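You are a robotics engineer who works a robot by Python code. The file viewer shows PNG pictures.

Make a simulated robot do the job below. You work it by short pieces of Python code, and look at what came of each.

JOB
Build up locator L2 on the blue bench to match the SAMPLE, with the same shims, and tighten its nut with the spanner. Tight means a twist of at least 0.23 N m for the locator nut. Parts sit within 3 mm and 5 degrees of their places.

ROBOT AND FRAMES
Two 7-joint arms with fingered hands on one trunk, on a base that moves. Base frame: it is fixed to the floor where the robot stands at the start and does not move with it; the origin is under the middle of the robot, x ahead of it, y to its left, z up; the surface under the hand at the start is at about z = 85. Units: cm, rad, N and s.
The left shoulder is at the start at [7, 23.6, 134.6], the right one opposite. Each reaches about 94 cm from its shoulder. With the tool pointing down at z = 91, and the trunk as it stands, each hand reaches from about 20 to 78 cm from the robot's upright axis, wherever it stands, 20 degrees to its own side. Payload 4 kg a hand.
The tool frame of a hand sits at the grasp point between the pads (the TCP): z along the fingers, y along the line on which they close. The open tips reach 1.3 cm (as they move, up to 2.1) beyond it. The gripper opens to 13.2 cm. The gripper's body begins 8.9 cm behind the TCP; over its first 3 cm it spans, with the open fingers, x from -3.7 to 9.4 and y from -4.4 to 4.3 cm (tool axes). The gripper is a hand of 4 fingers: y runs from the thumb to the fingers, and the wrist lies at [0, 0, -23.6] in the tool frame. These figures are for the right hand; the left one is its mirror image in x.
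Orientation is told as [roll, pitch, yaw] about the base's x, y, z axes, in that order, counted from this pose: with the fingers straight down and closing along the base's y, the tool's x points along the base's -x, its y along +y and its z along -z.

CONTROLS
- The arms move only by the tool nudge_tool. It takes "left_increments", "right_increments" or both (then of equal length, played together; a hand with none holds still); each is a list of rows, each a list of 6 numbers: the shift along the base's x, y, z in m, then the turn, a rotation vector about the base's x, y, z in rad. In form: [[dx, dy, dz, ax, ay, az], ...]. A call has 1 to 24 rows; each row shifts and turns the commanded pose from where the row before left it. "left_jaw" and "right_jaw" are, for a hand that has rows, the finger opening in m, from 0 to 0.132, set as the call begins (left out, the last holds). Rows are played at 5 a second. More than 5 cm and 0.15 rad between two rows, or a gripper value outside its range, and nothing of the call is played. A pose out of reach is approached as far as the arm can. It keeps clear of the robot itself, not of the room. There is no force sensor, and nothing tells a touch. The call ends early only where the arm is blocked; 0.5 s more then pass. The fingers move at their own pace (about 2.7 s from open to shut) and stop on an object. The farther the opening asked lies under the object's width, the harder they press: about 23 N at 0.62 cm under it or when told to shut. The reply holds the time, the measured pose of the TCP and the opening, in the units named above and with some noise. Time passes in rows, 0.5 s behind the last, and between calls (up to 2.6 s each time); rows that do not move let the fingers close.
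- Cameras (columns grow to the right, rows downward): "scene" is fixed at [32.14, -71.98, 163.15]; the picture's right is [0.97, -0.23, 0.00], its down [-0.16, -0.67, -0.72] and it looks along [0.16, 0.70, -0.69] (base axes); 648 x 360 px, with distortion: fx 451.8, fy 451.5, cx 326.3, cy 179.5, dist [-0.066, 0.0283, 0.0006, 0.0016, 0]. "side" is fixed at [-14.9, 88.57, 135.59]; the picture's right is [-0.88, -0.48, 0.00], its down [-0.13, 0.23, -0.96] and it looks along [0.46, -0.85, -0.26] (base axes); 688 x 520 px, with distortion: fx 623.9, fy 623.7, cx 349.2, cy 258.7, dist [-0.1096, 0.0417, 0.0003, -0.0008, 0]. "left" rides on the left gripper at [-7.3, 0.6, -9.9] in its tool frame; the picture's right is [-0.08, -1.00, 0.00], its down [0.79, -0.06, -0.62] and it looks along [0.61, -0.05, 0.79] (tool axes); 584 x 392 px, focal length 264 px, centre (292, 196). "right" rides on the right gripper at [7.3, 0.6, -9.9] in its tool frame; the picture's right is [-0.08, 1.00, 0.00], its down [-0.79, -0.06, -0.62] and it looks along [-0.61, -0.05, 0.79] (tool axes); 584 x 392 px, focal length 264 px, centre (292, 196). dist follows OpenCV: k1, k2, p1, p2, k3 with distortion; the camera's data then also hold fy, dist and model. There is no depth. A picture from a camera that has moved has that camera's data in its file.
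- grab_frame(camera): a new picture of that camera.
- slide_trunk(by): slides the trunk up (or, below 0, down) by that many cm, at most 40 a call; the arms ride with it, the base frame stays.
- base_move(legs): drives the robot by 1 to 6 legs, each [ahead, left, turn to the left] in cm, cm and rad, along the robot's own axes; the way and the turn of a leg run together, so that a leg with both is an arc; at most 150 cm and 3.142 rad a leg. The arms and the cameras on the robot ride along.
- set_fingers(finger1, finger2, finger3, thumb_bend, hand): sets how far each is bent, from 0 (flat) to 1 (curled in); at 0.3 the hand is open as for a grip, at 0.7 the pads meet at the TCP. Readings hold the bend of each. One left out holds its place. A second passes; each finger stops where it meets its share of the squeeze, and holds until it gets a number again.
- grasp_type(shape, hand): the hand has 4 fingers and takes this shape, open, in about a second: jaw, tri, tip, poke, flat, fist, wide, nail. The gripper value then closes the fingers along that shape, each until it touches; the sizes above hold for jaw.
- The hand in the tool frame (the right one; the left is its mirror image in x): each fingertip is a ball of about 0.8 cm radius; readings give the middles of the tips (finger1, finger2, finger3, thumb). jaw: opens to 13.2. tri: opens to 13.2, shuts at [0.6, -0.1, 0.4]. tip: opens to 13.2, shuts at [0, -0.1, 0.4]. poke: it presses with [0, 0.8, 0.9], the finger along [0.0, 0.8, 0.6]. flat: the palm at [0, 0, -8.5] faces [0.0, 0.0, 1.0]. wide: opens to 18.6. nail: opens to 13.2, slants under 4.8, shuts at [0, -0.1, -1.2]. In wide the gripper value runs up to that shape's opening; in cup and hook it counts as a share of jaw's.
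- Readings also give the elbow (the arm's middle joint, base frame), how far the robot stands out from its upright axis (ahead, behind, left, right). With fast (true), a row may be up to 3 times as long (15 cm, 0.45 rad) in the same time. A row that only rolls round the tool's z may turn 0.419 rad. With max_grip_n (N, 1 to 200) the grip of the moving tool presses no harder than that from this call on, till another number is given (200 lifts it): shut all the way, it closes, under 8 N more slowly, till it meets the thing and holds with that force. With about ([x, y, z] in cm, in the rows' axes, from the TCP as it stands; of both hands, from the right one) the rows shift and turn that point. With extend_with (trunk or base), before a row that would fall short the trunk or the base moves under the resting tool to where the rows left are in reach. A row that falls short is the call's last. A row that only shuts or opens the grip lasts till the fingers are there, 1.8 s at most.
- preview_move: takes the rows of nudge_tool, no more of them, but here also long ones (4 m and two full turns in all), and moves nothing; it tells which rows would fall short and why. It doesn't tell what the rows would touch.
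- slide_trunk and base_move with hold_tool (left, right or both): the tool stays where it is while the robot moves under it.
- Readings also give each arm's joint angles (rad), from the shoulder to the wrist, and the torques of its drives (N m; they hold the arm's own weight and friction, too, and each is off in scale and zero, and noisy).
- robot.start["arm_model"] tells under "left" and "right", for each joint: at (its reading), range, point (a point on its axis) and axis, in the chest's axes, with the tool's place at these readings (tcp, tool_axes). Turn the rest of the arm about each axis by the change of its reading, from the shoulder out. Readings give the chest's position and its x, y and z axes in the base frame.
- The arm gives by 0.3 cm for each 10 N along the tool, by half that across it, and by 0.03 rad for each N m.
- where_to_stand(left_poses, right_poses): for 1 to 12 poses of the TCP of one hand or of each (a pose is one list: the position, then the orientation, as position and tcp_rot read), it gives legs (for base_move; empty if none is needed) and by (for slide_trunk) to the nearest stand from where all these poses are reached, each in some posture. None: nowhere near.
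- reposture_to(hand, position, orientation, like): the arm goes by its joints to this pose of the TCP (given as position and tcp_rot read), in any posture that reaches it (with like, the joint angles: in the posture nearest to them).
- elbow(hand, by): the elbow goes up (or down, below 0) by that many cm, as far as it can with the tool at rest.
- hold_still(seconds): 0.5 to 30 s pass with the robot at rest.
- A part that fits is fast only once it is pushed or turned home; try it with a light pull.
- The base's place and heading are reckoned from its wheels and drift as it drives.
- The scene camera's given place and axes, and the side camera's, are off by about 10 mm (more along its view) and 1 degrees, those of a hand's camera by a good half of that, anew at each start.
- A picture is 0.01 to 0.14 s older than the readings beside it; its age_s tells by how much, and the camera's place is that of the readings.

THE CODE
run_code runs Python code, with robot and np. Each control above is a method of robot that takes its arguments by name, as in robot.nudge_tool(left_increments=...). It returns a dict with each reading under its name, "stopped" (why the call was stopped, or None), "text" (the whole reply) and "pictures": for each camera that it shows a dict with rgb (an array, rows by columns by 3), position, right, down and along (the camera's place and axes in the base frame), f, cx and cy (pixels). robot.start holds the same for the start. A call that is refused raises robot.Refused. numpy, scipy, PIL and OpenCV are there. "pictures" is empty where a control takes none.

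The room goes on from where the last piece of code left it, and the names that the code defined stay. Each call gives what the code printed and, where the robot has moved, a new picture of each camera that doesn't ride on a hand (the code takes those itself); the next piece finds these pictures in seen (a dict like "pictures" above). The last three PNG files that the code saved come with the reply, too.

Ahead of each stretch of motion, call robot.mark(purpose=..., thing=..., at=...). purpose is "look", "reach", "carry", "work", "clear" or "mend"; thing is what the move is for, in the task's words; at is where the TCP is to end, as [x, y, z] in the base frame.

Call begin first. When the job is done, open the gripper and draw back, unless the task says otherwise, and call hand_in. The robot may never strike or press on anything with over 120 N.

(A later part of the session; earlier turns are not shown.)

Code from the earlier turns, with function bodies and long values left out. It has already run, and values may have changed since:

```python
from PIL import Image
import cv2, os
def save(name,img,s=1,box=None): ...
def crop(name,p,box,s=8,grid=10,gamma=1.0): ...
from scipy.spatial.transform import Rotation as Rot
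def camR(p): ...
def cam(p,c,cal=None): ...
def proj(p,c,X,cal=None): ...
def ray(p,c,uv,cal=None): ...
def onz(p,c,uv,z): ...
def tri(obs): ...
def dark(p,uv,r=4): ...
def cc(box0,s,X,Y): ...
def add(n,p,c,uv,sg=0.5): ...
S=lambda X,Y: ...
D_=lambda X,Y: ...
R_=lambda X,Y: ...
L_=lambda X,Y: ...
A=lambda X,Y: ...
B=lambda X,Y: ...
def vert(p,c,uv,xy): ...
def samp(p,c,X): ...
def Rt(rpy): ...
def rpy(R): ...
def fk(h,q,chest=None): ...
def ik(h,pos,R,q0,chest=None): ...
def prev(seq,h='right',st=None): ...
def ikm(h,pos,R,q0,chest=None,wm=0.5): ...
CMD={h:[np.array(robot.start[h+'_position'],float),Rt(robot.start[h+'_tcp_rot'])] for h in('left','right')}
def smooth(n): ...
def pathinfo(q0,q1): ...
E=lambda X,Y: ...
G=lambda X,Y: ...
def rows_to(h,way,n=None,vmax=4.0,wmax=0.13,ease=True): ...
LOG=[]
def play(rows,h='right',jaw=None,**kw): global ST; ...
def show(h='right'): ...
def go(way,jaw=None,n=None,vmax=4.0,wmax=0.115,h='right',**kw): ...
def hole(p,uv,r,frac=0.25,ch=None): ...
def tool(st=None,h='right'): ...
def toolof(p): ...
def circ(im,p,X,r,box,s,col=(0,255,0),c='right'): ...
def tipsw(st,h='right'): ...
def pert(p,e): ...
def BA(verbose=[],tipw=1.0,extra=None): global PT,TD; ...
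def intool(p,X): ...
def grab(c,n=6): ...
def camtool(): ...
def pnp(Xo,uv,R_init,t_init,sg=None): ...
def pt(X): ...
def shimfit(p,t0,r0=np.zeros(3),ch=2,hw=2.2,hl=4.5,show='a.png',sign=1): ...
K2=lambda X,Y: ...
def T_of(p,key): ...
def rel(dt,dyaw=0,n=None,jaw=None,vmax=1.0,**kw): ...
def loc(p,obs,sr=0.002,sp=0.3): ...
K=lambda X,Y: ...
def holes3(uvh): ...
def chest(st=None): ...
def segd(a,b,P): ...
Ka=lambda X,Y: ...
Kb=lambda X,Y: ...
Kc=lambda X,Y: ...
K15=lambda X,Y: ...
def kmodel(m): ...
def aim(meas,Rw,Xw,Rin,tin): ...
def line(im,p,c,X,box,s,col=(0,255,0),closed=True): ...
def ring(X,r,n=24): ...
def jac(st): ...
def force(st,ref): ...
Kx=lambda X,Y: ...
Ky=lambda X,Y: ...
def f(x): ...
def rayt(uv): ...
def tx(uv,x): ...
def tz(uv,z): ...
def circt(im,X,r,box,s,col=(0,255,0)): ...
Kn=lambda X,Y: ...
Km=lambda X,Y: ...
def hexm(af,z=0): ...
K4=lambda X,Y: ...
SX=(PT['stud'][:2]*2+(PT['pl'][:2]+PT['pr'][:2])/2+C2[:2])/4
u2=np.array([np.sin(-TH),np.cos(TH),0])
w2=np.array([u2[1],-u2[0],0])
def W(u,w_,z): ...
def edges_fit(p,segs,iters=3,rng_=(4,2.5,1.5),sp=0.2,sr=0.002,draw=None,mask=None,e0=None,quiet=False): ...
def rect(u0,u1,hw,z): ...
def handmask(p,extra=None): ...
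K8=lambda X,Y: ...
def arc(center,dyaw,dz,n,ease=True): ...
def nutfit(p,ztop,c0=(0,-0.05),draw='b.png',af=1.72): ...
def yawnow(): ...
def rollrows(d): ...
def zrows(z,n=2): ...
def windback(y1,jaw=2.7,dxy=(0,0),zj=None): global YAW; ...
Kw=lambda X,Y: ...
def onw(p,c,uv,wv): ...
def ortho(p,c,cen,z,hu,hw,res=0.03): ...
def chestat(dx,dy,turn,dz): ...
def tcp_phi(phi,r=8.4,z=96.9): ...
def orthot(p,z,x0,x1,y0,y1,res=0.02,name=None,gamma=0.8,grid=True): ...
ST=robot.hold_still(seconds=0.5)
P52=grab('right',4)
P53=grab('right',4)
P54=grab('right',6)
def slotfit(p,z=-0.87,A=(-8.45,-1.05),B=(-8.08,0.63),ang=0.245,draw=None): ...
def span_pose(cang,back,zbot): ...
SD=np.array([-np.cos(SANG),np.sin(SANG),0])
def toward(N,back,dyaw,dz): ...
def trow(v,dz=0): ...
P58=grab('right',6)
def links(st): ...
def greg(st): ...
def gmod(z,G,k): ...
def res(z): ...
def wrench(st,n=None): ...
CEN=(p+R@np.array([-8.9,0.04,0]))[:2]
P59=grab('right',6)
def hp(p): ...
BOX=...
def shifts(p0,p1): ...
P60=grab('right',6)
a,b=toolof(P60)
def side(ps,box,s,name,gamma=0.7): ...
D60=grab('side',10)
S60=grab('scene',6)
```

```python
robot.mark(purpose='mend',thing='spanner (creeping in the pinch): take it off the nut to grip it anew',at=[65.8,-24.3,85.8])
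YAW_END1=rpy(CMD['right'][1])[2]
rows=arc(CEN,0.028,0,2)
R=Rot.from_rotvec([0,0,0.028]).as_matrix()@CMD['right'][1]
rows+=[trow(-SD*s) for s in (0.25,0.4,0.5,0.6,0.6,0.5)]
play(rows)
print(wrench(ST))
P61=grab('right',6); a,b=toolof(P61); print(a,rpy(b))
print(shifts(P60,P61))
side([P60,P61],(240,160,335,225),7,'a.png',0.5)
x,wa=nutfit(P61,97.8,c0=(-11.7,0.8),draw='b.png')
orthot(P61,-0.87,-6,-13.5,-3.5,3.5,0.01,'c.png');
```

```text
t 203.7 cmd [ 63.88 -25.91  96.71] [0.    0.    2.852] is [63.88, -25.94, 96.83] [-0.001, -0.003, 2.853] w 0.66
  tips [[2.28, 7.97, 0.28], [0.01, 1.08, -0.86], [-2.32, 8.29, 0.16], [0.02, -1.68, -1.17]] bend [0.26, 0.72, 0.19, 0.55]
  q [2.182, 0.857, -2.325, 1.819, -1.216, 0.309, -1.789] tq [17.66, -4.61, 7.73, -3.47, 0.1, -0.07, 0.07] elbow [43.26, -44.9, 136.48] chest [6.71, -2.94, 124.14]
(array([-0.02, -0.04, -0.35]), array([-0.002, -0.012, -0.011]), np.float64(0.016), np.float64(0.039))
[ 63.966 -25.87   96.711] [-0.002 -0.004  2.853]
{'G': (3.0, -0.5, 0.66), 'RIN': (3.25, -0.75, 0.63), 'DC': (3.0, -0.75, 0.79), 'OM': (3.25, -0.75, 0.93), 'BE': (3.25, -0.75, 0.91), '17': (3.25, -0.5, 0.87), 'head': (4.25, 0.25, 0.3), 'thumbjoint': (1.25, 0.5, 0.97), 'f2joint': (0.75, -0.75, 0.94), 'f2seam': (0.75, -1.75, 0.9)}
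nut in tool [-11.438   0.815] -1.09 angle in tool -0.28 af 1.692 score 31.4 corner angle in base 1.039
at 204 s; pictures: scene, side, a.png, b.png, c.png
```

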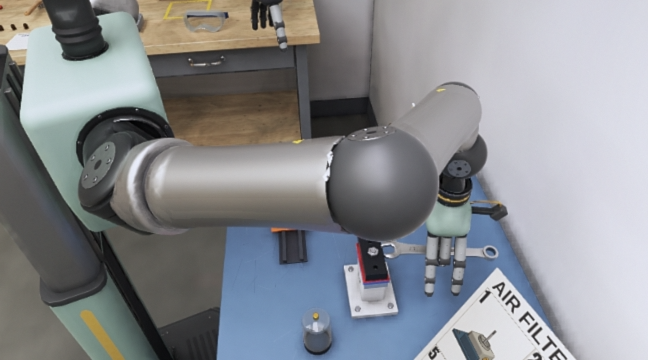

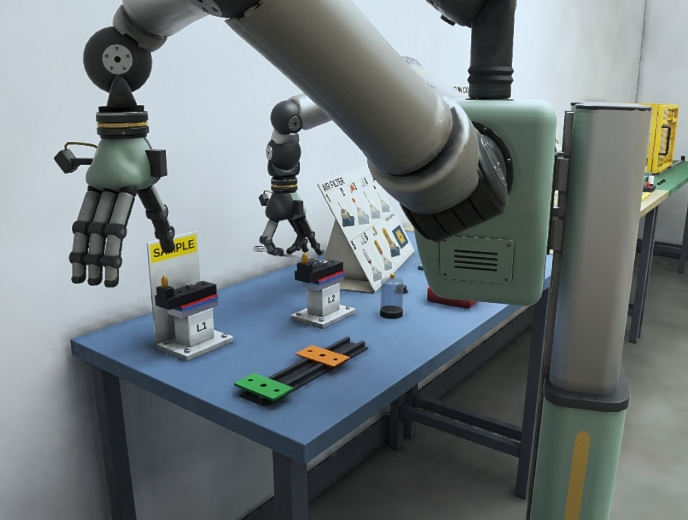

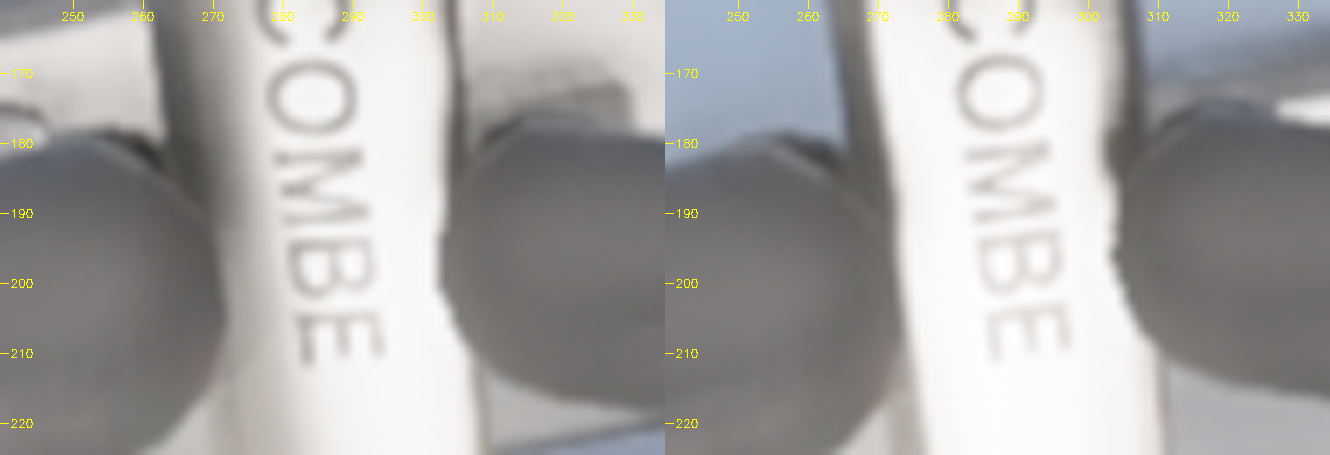

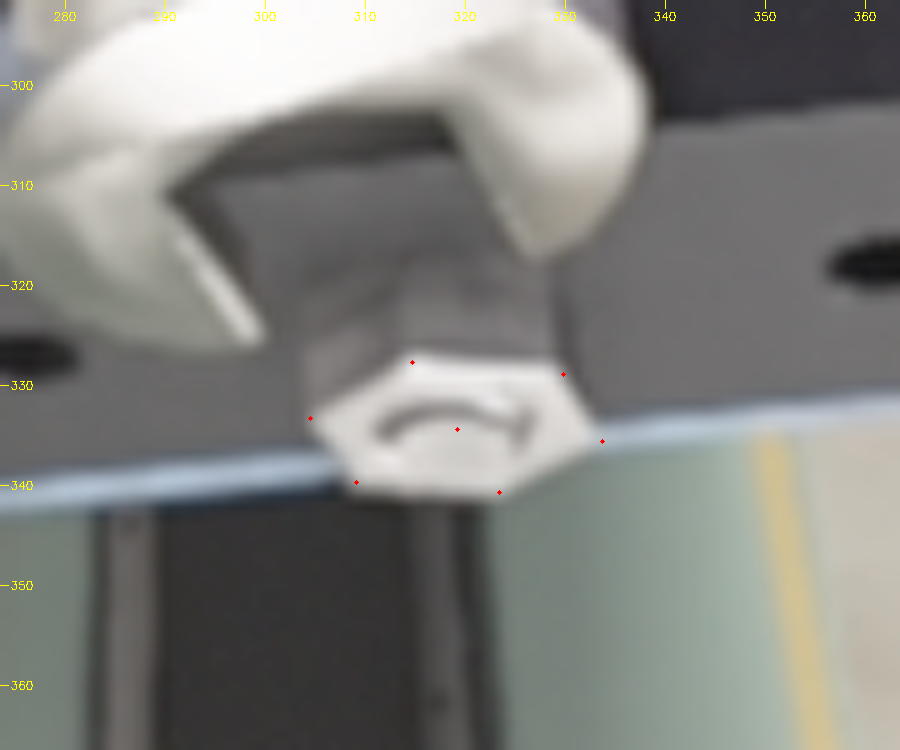

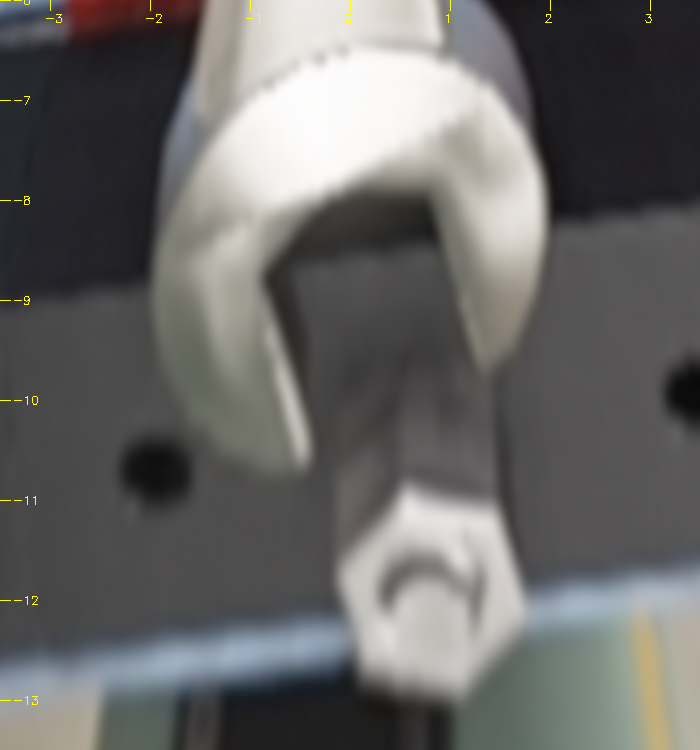

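```python
p,R=CMD['right']
Rs=R@Rot.from_rotvec([-0.10,0,0]).as_matrix()@Rot.from_rotvec([0,-0.038,0]).as_matrix()
tips=np.array([[-10.35,-0.45,-0.4],[-9.95,1.3,-0.3]])
def at_w(wt,z,Rr):
    ws=[(p+Rr@t-np.r_[SX,0])@w2 for t in tips]; q=p+w2*(wt-min(ws)); q[2]=z; return q
q1=at_w(3.7,96.2,R); q2=at_w(3.6,88.6,Rs); q3=at_w(3.0,86.45,Rs)
print(q1,q2,q3,[np.round([(q3+Rs@t-np.r_[SX,0])@e for e in (u2,w2,[0,0,1])],2) for t in tips])
rows=rows_to('right',[(q1,R),(q2,Rs),(q3,Rs)],None,1.4,0.05); print(np.round(np.array(rows)*[100,100,100,1,1,1],2))
t=robot.preview_move(right_increments=[[float(v) for v in r] for r in rows])['text']; print(t)
if t.startswith('every'):
    play(rows)
    print(wrench(ST))
    P62=grab('right',6); a,b=toolof(P62); print(a,rpy(b))
    print(shifts(P61,P62))
    Image.fromarray(cv2.resize(P62['rgb'],None,fx=2,fy=2,interpolation=cv2.INTER_CUBIC)).save('a.png')
    S62=grab('scene',6); crop('b.png',S62,(330,240,520,340),6,gamma=0.8)
```

```text
[ 66.013 -26.204  96.2  ] [ 65.88  -26.185  88.6  ] [ 65.286 -26.104  86.45 ] [array([ 0.88,  3.  , 87.19]), array([-0.91,  3.12, 87.25])]
[[ 0.81 -0.11 -0.19  0.    0.    0.  ]
 [ 0.88 -0.12 -0.21  0.    0.    0.  ]
 [ 0.43 -0.06 -0.71 -0.01  0.01 -0.  ]
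 [-0.02  0.   -1.21 -0.01  0.01 -0.  ]
 [-0.02  0.   -1.32 -0.01  0.01 -0.  ]
 [-0.02  0.   -1.36 -0.02  0.01 -0.  ]
 [-0.02  0.   -1.32 -0.01  0.01 -0.  ]
 [-0.02  0.   -1.21 -0.01  0.01 -0.  ]
 [-0.14  0.02 -1.04 -0.01  0.   -0.  ]
 [-0.24  0.03 -0.88  0.    0.    0.  ]
 [-0.22  0.03 -0.8   0.    0.    0.  ]]
every row is in reach
right fingertips at the last pose, as now bent (base frame): [[65.2, -34.3, 87.0], [65.0, -27.1, 87.7], [60.7, -33.4, 87.3], [65.8, -24.4, 87.7]]
t 206.4 cmd [ 65.29 -26.1   86.45] [ 0.1   -0.038  2.848] is [65.22, -26.26, 86.66] [0.096, -0.038, 2.852] w 0.67
  tips [[2.28, 7.97, 0.28], [0.01, 1.08, -0.86], [-2.32, 8.29, 0.16], [0.02, -1.68, -1.17]] bend [0.26, 0.73, 0.19, 0.55]
  q [1.873, 0.754, -2.258, 1.62, -1.187, 0.204, -1.84] tq [19.4, -2.34, 7.29, -2.55, -0.11, -0.08, 0.1] elbow [48.0, -41.14, 130.27] chest [6.73, -2.94, 124.1]
(array([ 0.53, -0.65, -0.49]), array([ 0.042, -0.039, -0.028]), np.float64(0.108), np.float64(0.042))
[ 65.269 -26.214  86.681] [ 0.097 -0.039  2.852]
{'G': (-1.0, 0.0, 0.91), 'RIN': (-1.0, 0.0, 0.61), 'DC': (-1.0, 0.0, 0.89), 'OM': (-1.0, 0.0, 0.96), 'BE': (-1.0, 0.0, 0.96), '17': (-0.75, 0.0, 0.92), 'head': (-1.0, 0.5, 0.37), 'thumbjoint': (-0.5, 0.0, 0.86), 'f2joint': (-0.5, 0.0, 0.9), 'f2seam': (-0.25, 0.25, 0.96)}
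at 206 s; pictures: scene, side, a.png, b.png
```

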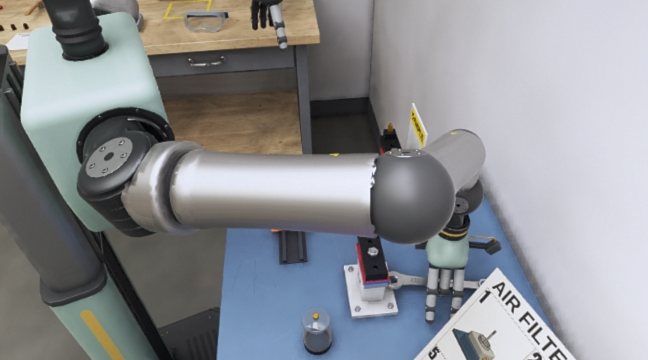

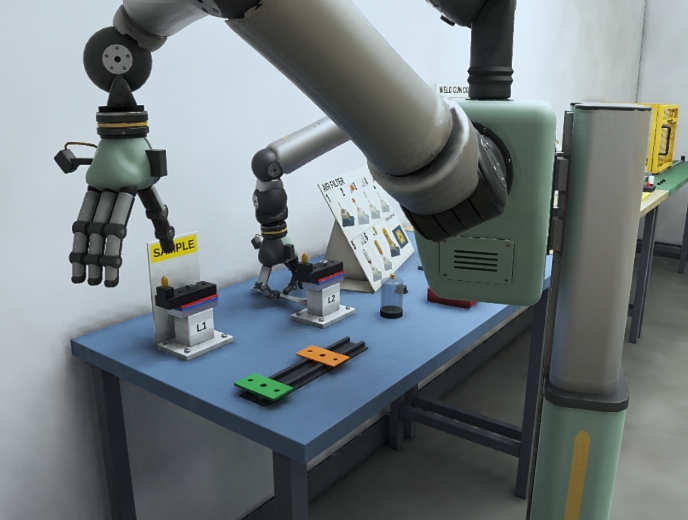

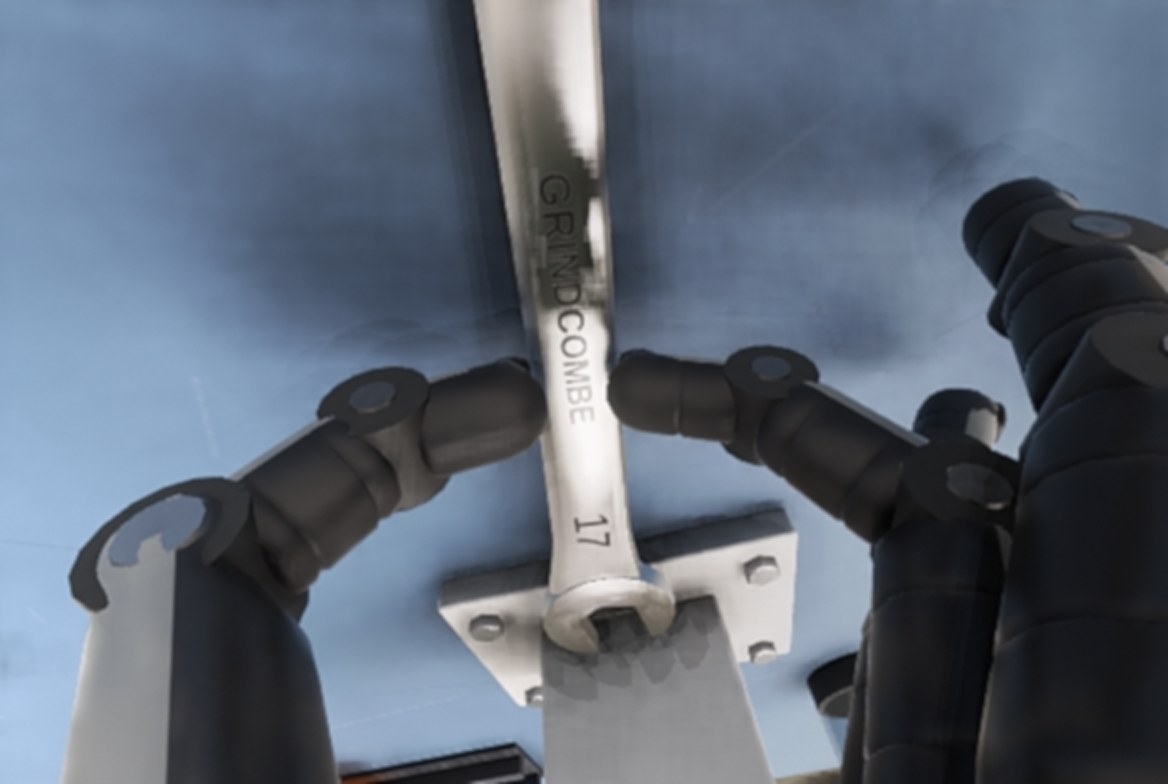

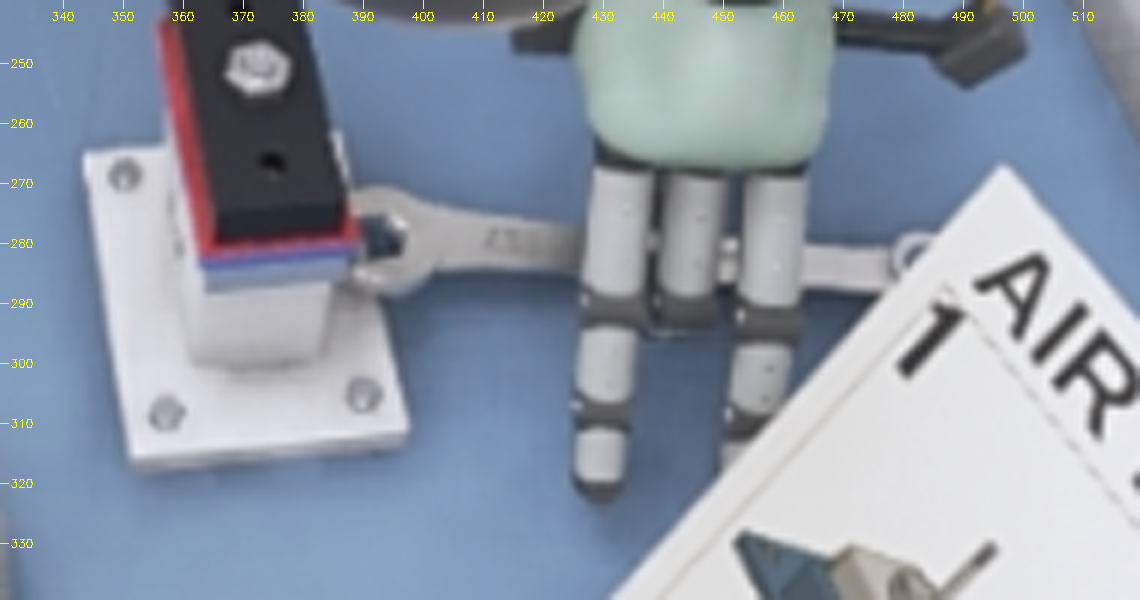

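```python
play([[0,0,-0.0045,0,0,0],[0,0,-0.0035,0,0,0],[0,0,-0.002,0,0,0]])
print(wrench(ST))
P63=grab('right',6); a,b=toolof(P63); print(a,rpy(b))
print(shifts(P62,P63))
Image.fromarray(cv2.resize(P63['rgb'],None,fx=2,fy=2,interpolation=cv2.INTER_CUBIC)).save('a.png')
side([P62,P63],(250,270,360,340),6,'b.png',1.0)
```

```text
t 207.4 cmd [ 65.29 -26.1   85.45] [ 0.1   -0.038  2.848] is [65.31, -26.12, 85.81] [0.094, -0.036, 2.853] w 0.7
  tips [[2.28, 7.97, 0.28], [0.01, 1.08, -0.86], [-2.32, 8.29, 0.16], [0.02, -1.68, -1.17]] bend [0.26, 0.73, 0.19, 0.55]
  q [1.855, 0.75, -2.26, 1.609, -1.171, 0.194, -1.841] tq [18.06, -2.32, 6.71, -2.95, 0.26, -0.04, 0.04] elbow [48.01, -40.96, 129.79] chest [6.64, -2.92, 124.08]
(array([-0.05,  0.35, -3.85]), array([0.023, 0.005, 0.011]), np.float64(-0.01), np.float64(0.042))
[ 65.394 -26.098  85.844] [ 0.093 -0.037  2.849]
{'G': (0.5, 1.25, 0.94), 'RIN': (0.5, 1.0, 0.62), 'DC': (0.25, 1.0, 0.84), 'OM': (0.25, 0.75, 0.95), 'BE': (0.25, 0.25, 0.96), '17': (0.25, -1.25, 0.98), 'head': (0.0, -3.0, 0.35), 'thumbjoint': (0.0, 0.0, 0.93), 'f2joint': (0.75, 0.0, 0.96), 'f2seam': (0.75, 0.0, 0.98)}
at 207 s; pictures: scene, side, a.png, b.png
```

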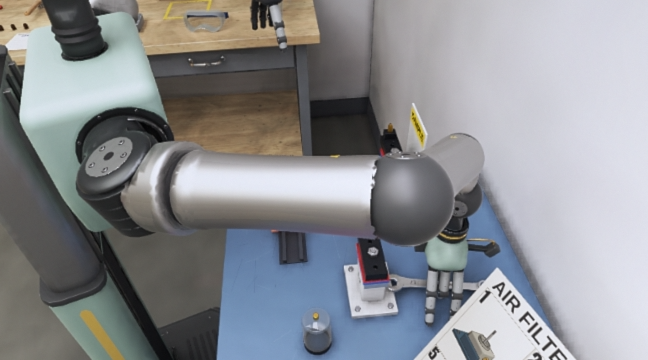

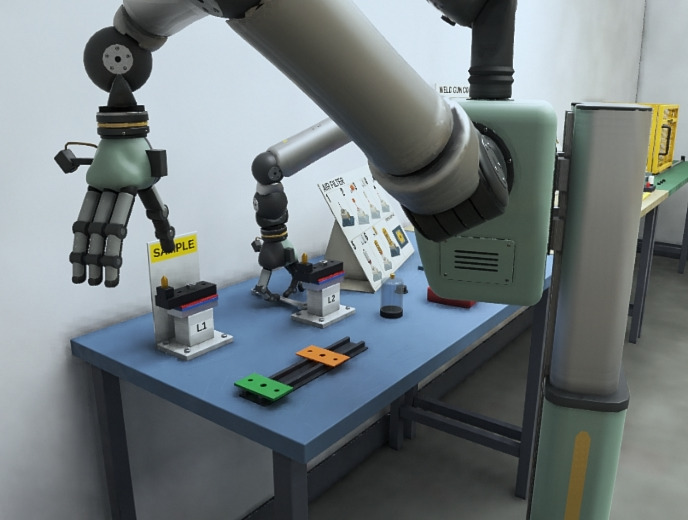

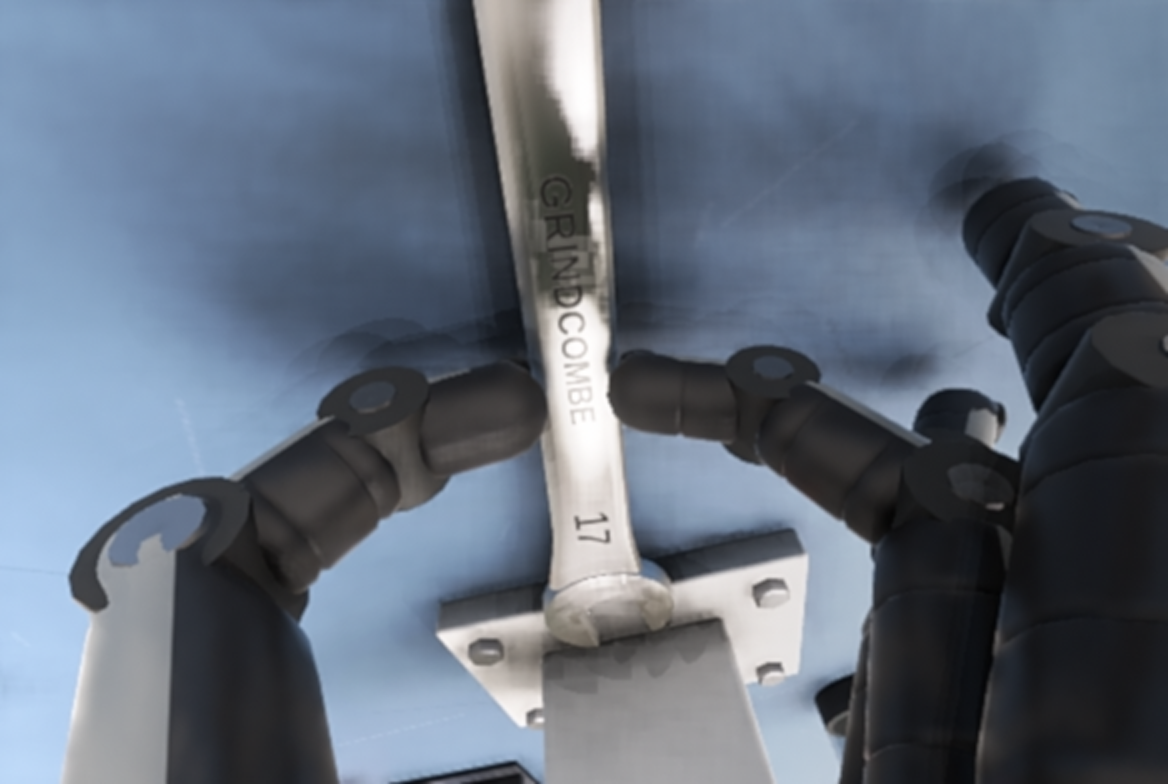

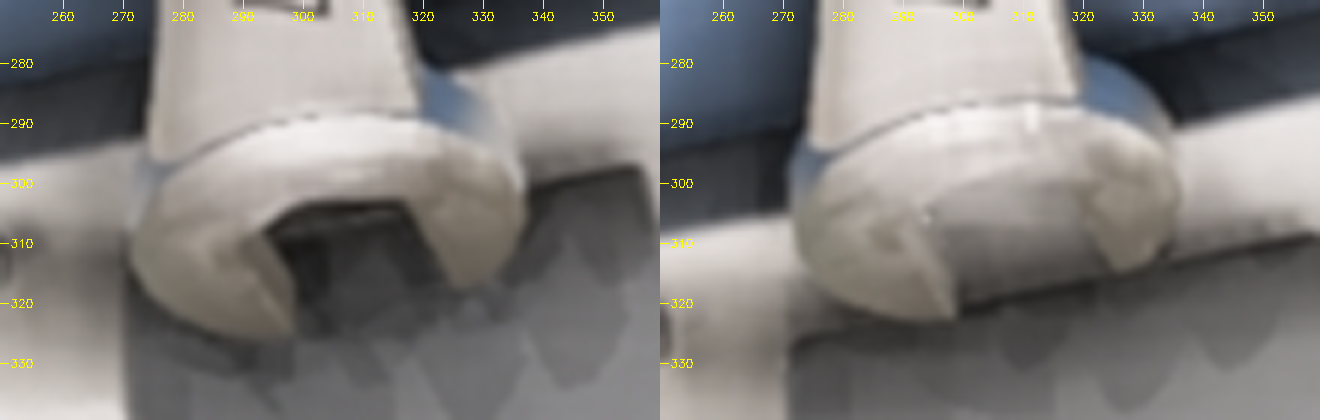

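```python
robot.mark(purpose='mend',thing='spanner: grip its handle anew with the jaw',at=[65.3,-26.0,86.45])
p,R=CMD['right']
Rj=Rt([0,0,2.848])@Rot.from_rotvec([-0.05,0,0]).as_matrix()@Rot.from_rotvec([0,-0.015,0]).as_matrix()
rows=[[0,0,0.001,0,0,0],[0]*6]+rows_to('right',[(p+[0,0,1.7],Rj)],3,1.4,0.05)
play(rows,jaw=4.0,max_grip_n=25)
ST=robot.grasp_type(shape='jaw',hand='right'); LOG.append(ST); show()
P64=grab('right',6); a,b=toolof(P64); print(a,rpy(b))
Image.fromarray(cv2.resize(P64['rgb'],None,fx=2,fy=2,interpolation=cv2.INTER_CUBIC)).save('a.png')
orthot(P64,lambda xs: a[2]-(86.25-0.053*xs)+(b[2,0])*xs,6,-13,-5,5,0.025,'b.png');
```

```text
t 208.9 cmd [ 65.29 -26.1   87.25] [ 0.05  -0.015  2.847] is [65.28, -26.21, 87.58] [0.046, -0.016, 2.847] w 4.5
  tips [[2.27, 10.11, -1.07], [0.05, 2.79, -1.02], [-2.25, 10.12, -0.98], [0.0, -3.16, -1.17]] bend [0.03, 0.62, 0.03, 0.42]
  q [1.894, 0.81, -2.243, 1.665, -1.168, 0.182, -1.838] tq [18.25, -2.77, 7.03, -2.92, -0.01, 0.04, 0.01] elbow [46.91, -42.88, 130.35] chest [6.79, -2.97, 124.08]
t 209.8 cmd [ 65.29 -26.1   87.25] [ 0.05  -0.015  2.847] is [65.25, -26.21, 87.56] [0.046, -0.016, 2.847] w 13.11
  tips [[2.38, 7.5, 0.49], [-0.03, 7.27, 0.49], [-2.35, 7.56, 0.47], [-0.03, -7.39, 0.44]] bend [0.29, 0.3, 0.29, 0.31]
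  q [1.894, 0.81, -2.243, 1.665, -1.168, 0.182, -1.838] tq [19.22, -2.6, 7.33, -2.7, -0.02, 0.0, 0.06] elbow [46.91, -42.88, 130.35] chest [6.78, -2.97, 124.09]
[ 65.234 -26.129  87.395] [ 0.045 -0.019  2.844]
at 210 s; pictures: scene, side, a.png, b.png
```

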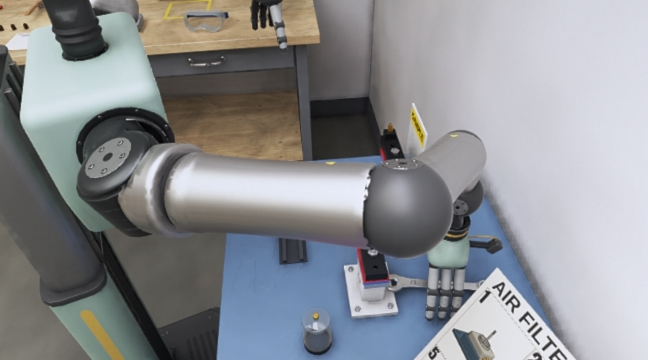

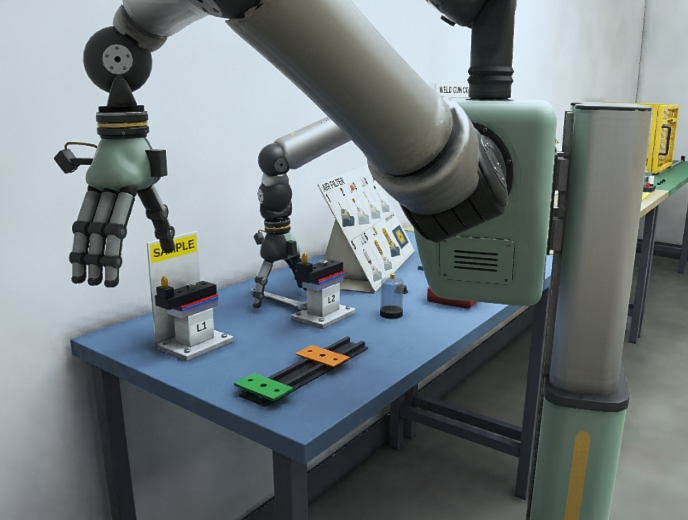

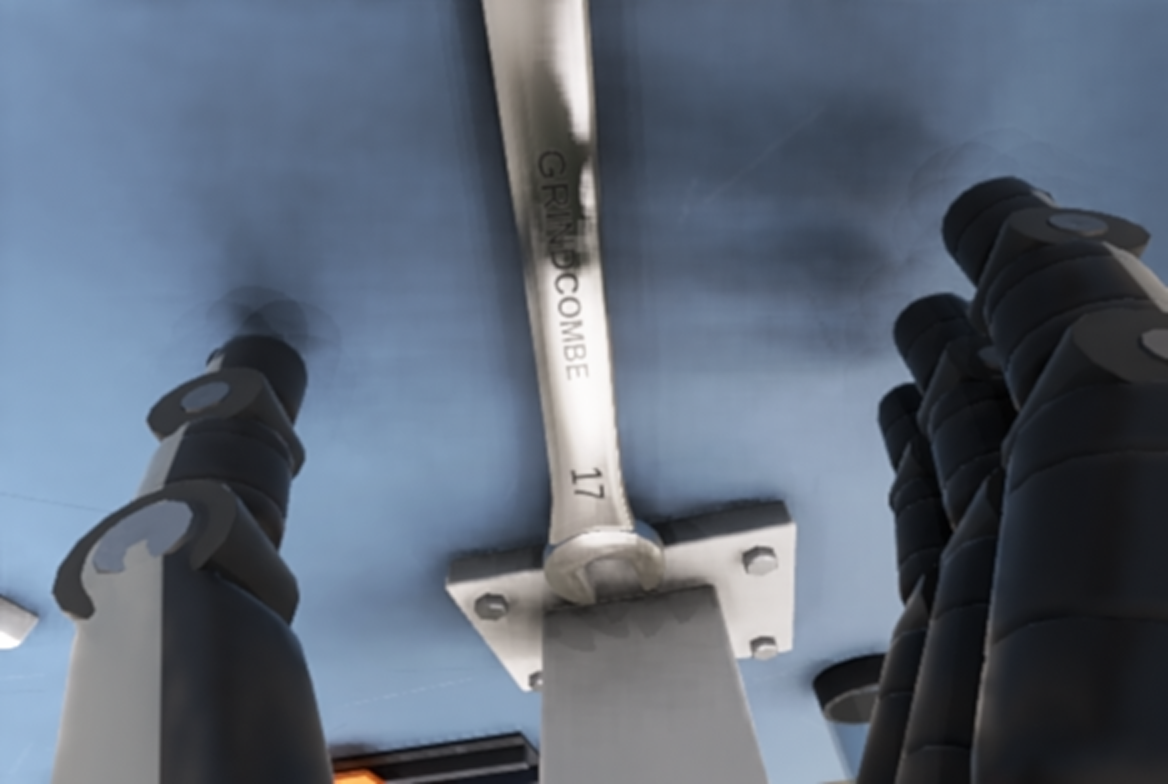

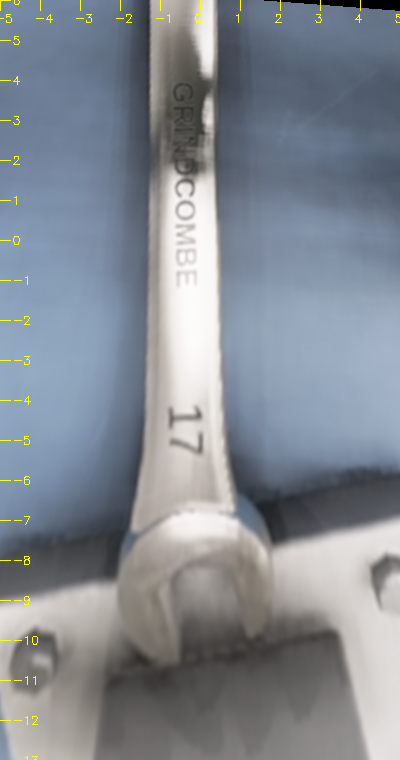

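```python
p,R=CMD['right']
d=R@np.array([0,-0.33,0]); d[2]=0
rows=[list(d/8/100)+[0,0,0]]*8+[[0,0,-z/100,0,0,0] for z in (0.25,0.4,0.3,0.15)]
play(rows,jaw=2.9)
print(wrench(ST))
P65=grab('right',6); a,b=toolof(P65); print(a,rpy(b))
Image.fromarray(cv2.resize(P65['rgb'],None,fx=2,fy=2,interpolation=cv2.INTER_CUBIC)).save('a.png')
for t in ST['right_fingertips']: print(a+b@np.array(t))
```

```text
t 214.7 cmd [ 65.38 -25.79  86.15] [ 0.05  -0.015  2.847] is [65.28, -25.76, 86.65] [0.043, -0.016, 2.848] w 2.96
  tips [[2.32, 2.23, 0.5], [0.03, 2.17, 0.51], [-2.3, 2.19, 0.43], [0.03, -2.32, 0.3]] bend [0.62, 0.62, 0.61, 0.61]
  q [1.871, 0.799, -2.239, 1.656, -1.15, 0.171, -1.833] tq [16.51, -1.52, 6.5, -1.94, 0.14, 0.01, 0.05] elbow [47.3, -42.31, 129.88] chest [6.68, -2.94, 124.08]
(array([ 0.44,  0.17, -5.28]), array([ 0.008, -0.023,  0.005]), np.float64(-0.005), np.float64(0.042))
[ 65.243 -25.72   86.583] [ 0.044 -0.017  2.848]
[ 66.805 -28.543  86.141]
[ 64.631 -27.823  86.169]
[ 62.398 -27.164  86.29 ]
[ 65.933 -23.52   86.182]
at 215 s; pictures: scene, side, a.png
```

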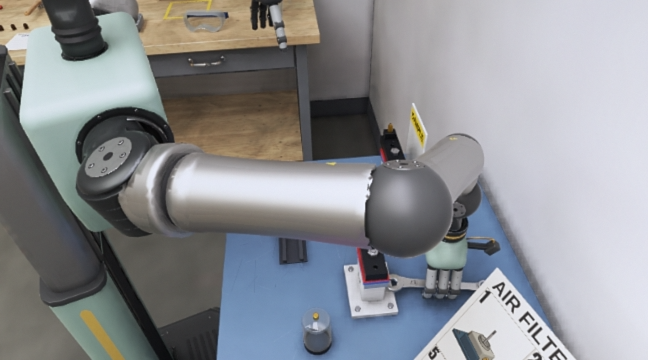

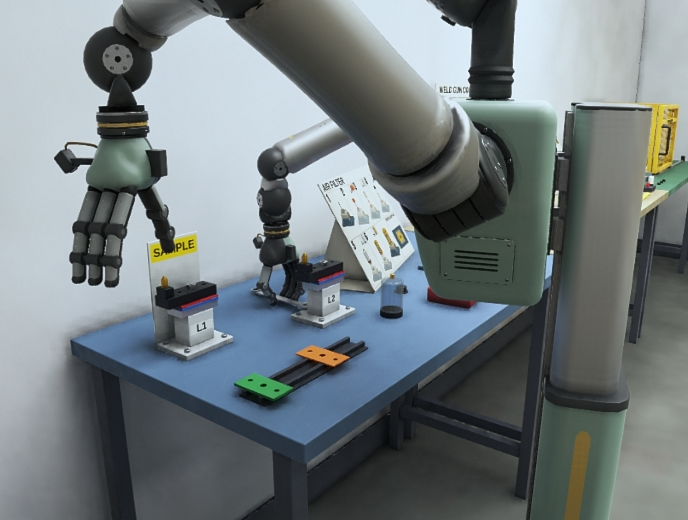

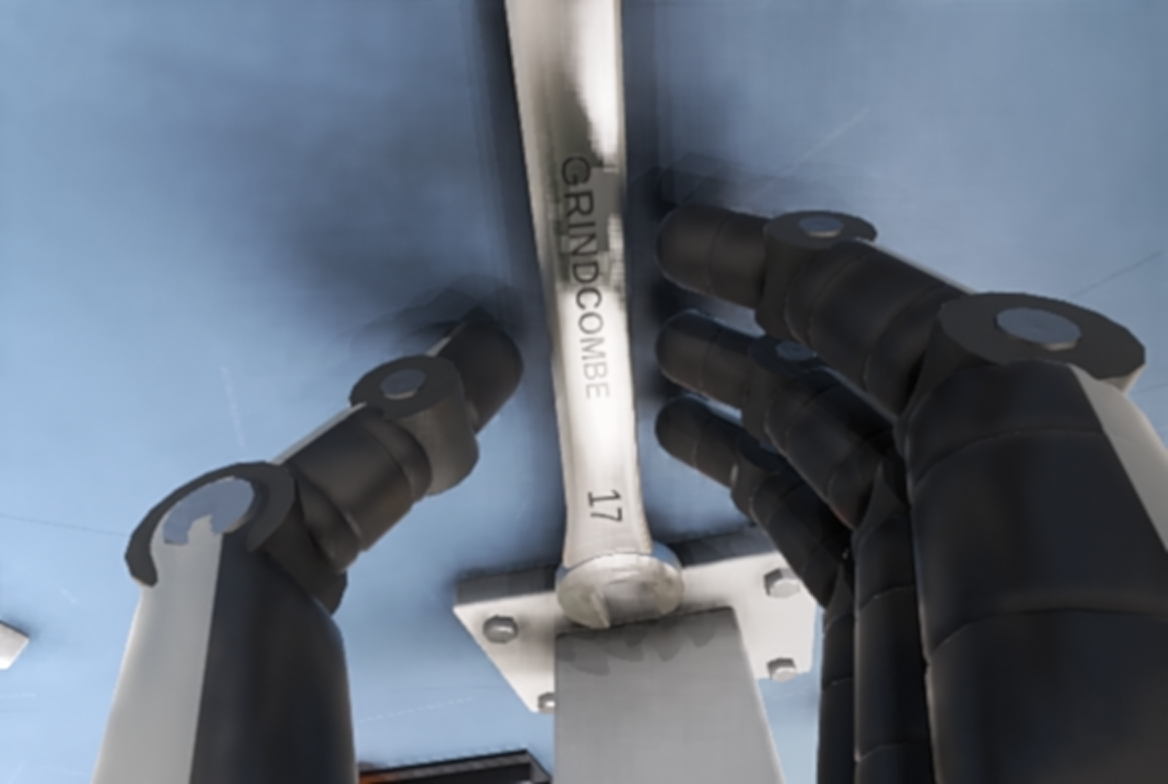

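```python
p,R=CMD['right']
Rj2=Rt([0,0,2.848])@Rot.from_rotvec([-0.005,0,0]).as_matrix()@Rot.from_rotvec([0,-0.02,0]).as_matrix()
rows=rows_to('right',[(p+[0,0,0.03],Rj2)],2,1.4,0.05)+[[0]*6]*3
play(rows,jaw=0.9,max_grip_n=20)
print(wrench(ST))
P66=grab('right',6); a,b=toolof(P66); print(a,rpy(b))
Image.fromarray(cv2.resize(P66['rgb'],None,fx=2,fy=2,interpolation=cv2.INTER_CUBIC)).save('a.png')
for t in ST['right_fingertips']: print(a+b@np.array(t))
crop('b.png',P66,(215,80,385,250),6,gamma=0.6);
```

```text
t 216.1 cmd [ 65.38 -25.79  86.18] [ 0.005 -0.02   2.848] is [65.28, -25.82, 86.42] [0.004, -0.016, 2.847] w 1.74
  tips [[2.35, 1.48, 0.48], [0.03, 1.42, 0.46], [-2.34, 1.37, 0.54], [0.06, -1.58, 0.18]] bend [0.66, 0.66, 0.67, 0.65]
  q [1.833, 0.853, -2.171, 1.663, -1.164, 0.147, -1.866] tq [18.41, -2.59, 7.32, -2.11, 0.13, 0.02, 0.07] elbow [46.52, -44.11, 128.81] chest [6.76, -3.03, 123.95]
(array([ 0.43,  0.25, -1.84]), array([ 0.018, -0.007, -0.01 ]), np.float64(-0.027), np.float64(0.043))
[ 65.355 -25.732  86.443] [ 0.003 -0.018  2.846]
[ 67.164 -27.831  85.925]
[ 64.962 -27.098  85.987]
[ 62.708 -26.361  85.951]
[ 65.869 -24.238  86.257]
at 216 s; pictures: scene, side, a.png, b.png
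```

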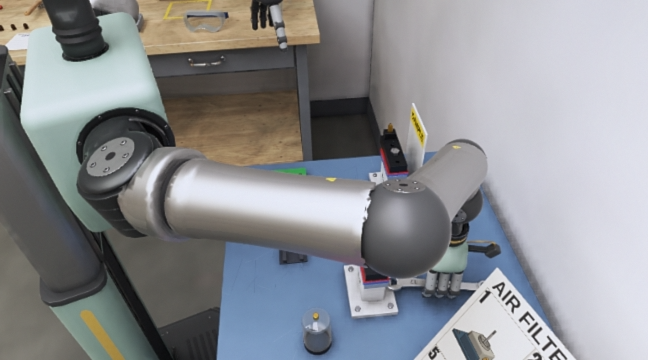

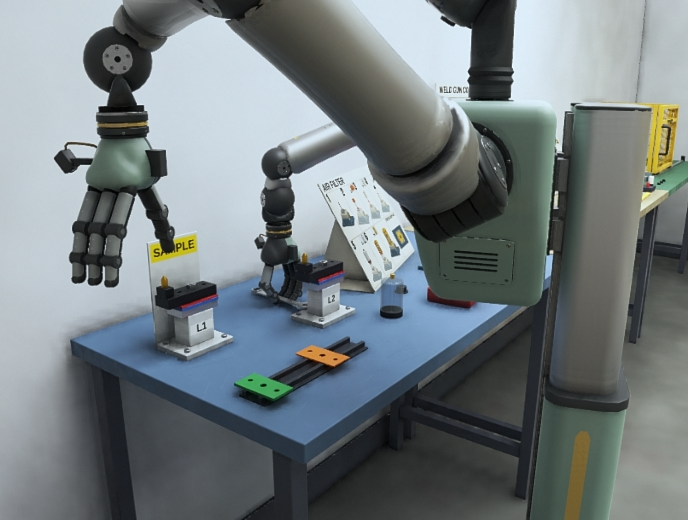

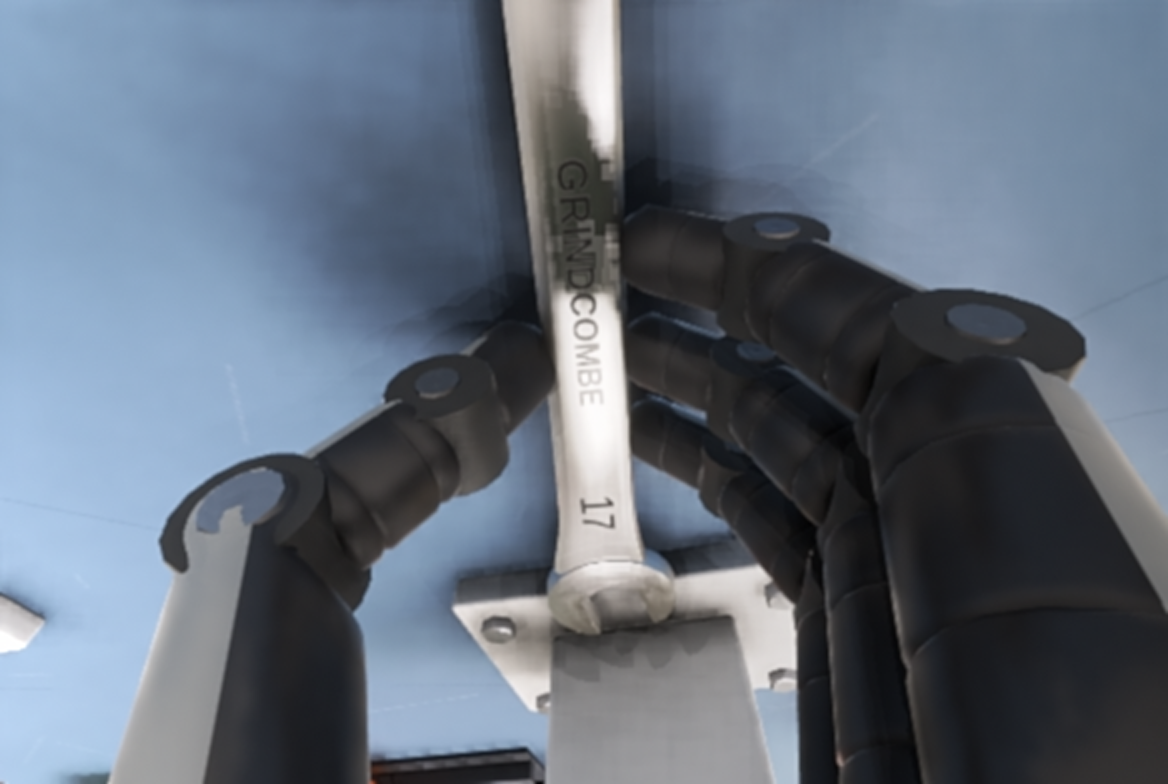

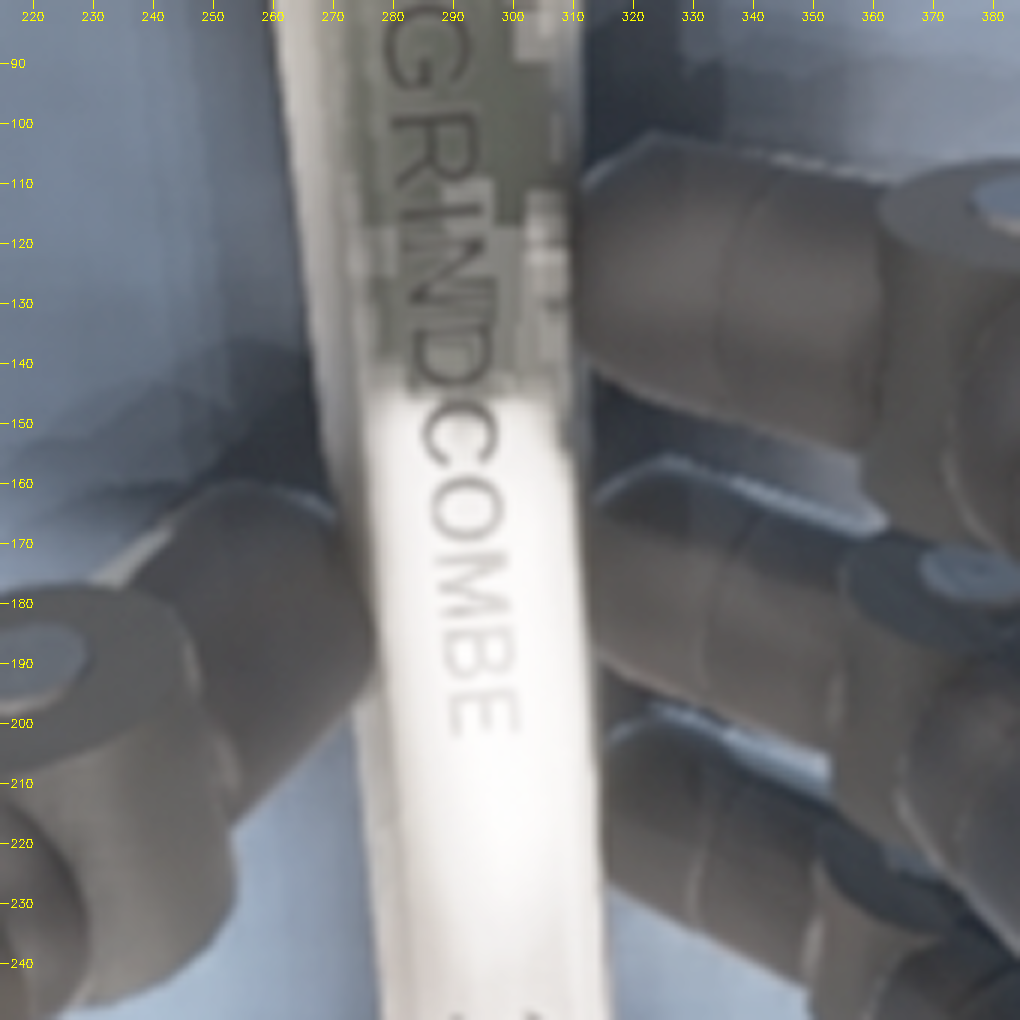

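```python
robot.mark(purpose='carry',thing='spanner back to the locator nut',at=[64.2,-25.9,97.6])
p,R=CMD['right']
play([list(np.array([0,0,0.6])/100)+[0,0,0],list((w2*0.2+[0,0,0.8])/100)+[0,0,0],list((w2*0.3+[0,0,0.8])/100)+[0,0,0]])
print(wrench(ST))
P67=grab('right',6); a,b=toolof(P67); print(a,rpy(b))
BOX={'G':(277,78,295,98),'DC':(281,133,299,159),'OM':(283,158,301,181),'BE':(286,182,304,204),'17':(288,247,309,267),'thumbjoint':(195,178,245,205),'f2seam':(327,170,345,200)}
print(shifts(P66,P67))
Image.fromarray(cv2.resize(P67['rgb'],None,fx=2,fy=2,interpolation=cv2.INTER_CUBIC)).save('a.png')
side([P66,P67],(240,95,345,325),4,'b.png',0.7)
```

```text
t 217.2 cmd [ 65.88 -25.86  88.38] [ 0.005 -0.02   2.848] is [65.65, -25.91, 88.67] [0.004, -0.02, 2.846] w 1.7
  tips [[2.31, 1.33, 0.46], [0.03, 1.42, 0.46], [-2.34, 1.37, 0.54], [0.06, -1.58, 0.18]] bend [0.66, 0.67, 0.67, 0.65]
  q [1.873, 0.859, -2.155, 1.665, -1.208, 0.175, -1.873] tq [19.67, -2.92, 8.18, -2.79, -0.03, 0.07, 0.0] elbow [46.25, -44.21, 129.89] chest [6.78, -3.03, 123.95]
(array([ 0.58, -0.27,  1.44]), array([0.008, 0.017, 0.04 ]), np.float64(-0.011), np.float64(0.044))
[ 65.856 -25.878  88.658] [ 0.003 -0.02   2.846]
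{'G': (-0.25, -0.75, 0.96), 'DC': (-0.25, -0.5, 0.66), 'OM': (0.0, -0.5, 0.98), 'BE': (0.0, -0.25, 0.96), '17': (0.0, 1.0, 0.97), 'thumbjoint': (0.25, 0.0, 0.95), 'f2seam': (-0.25, 0.75, 0.61)}
at 217 s; pictures: scene, side, a.png, b.png
```

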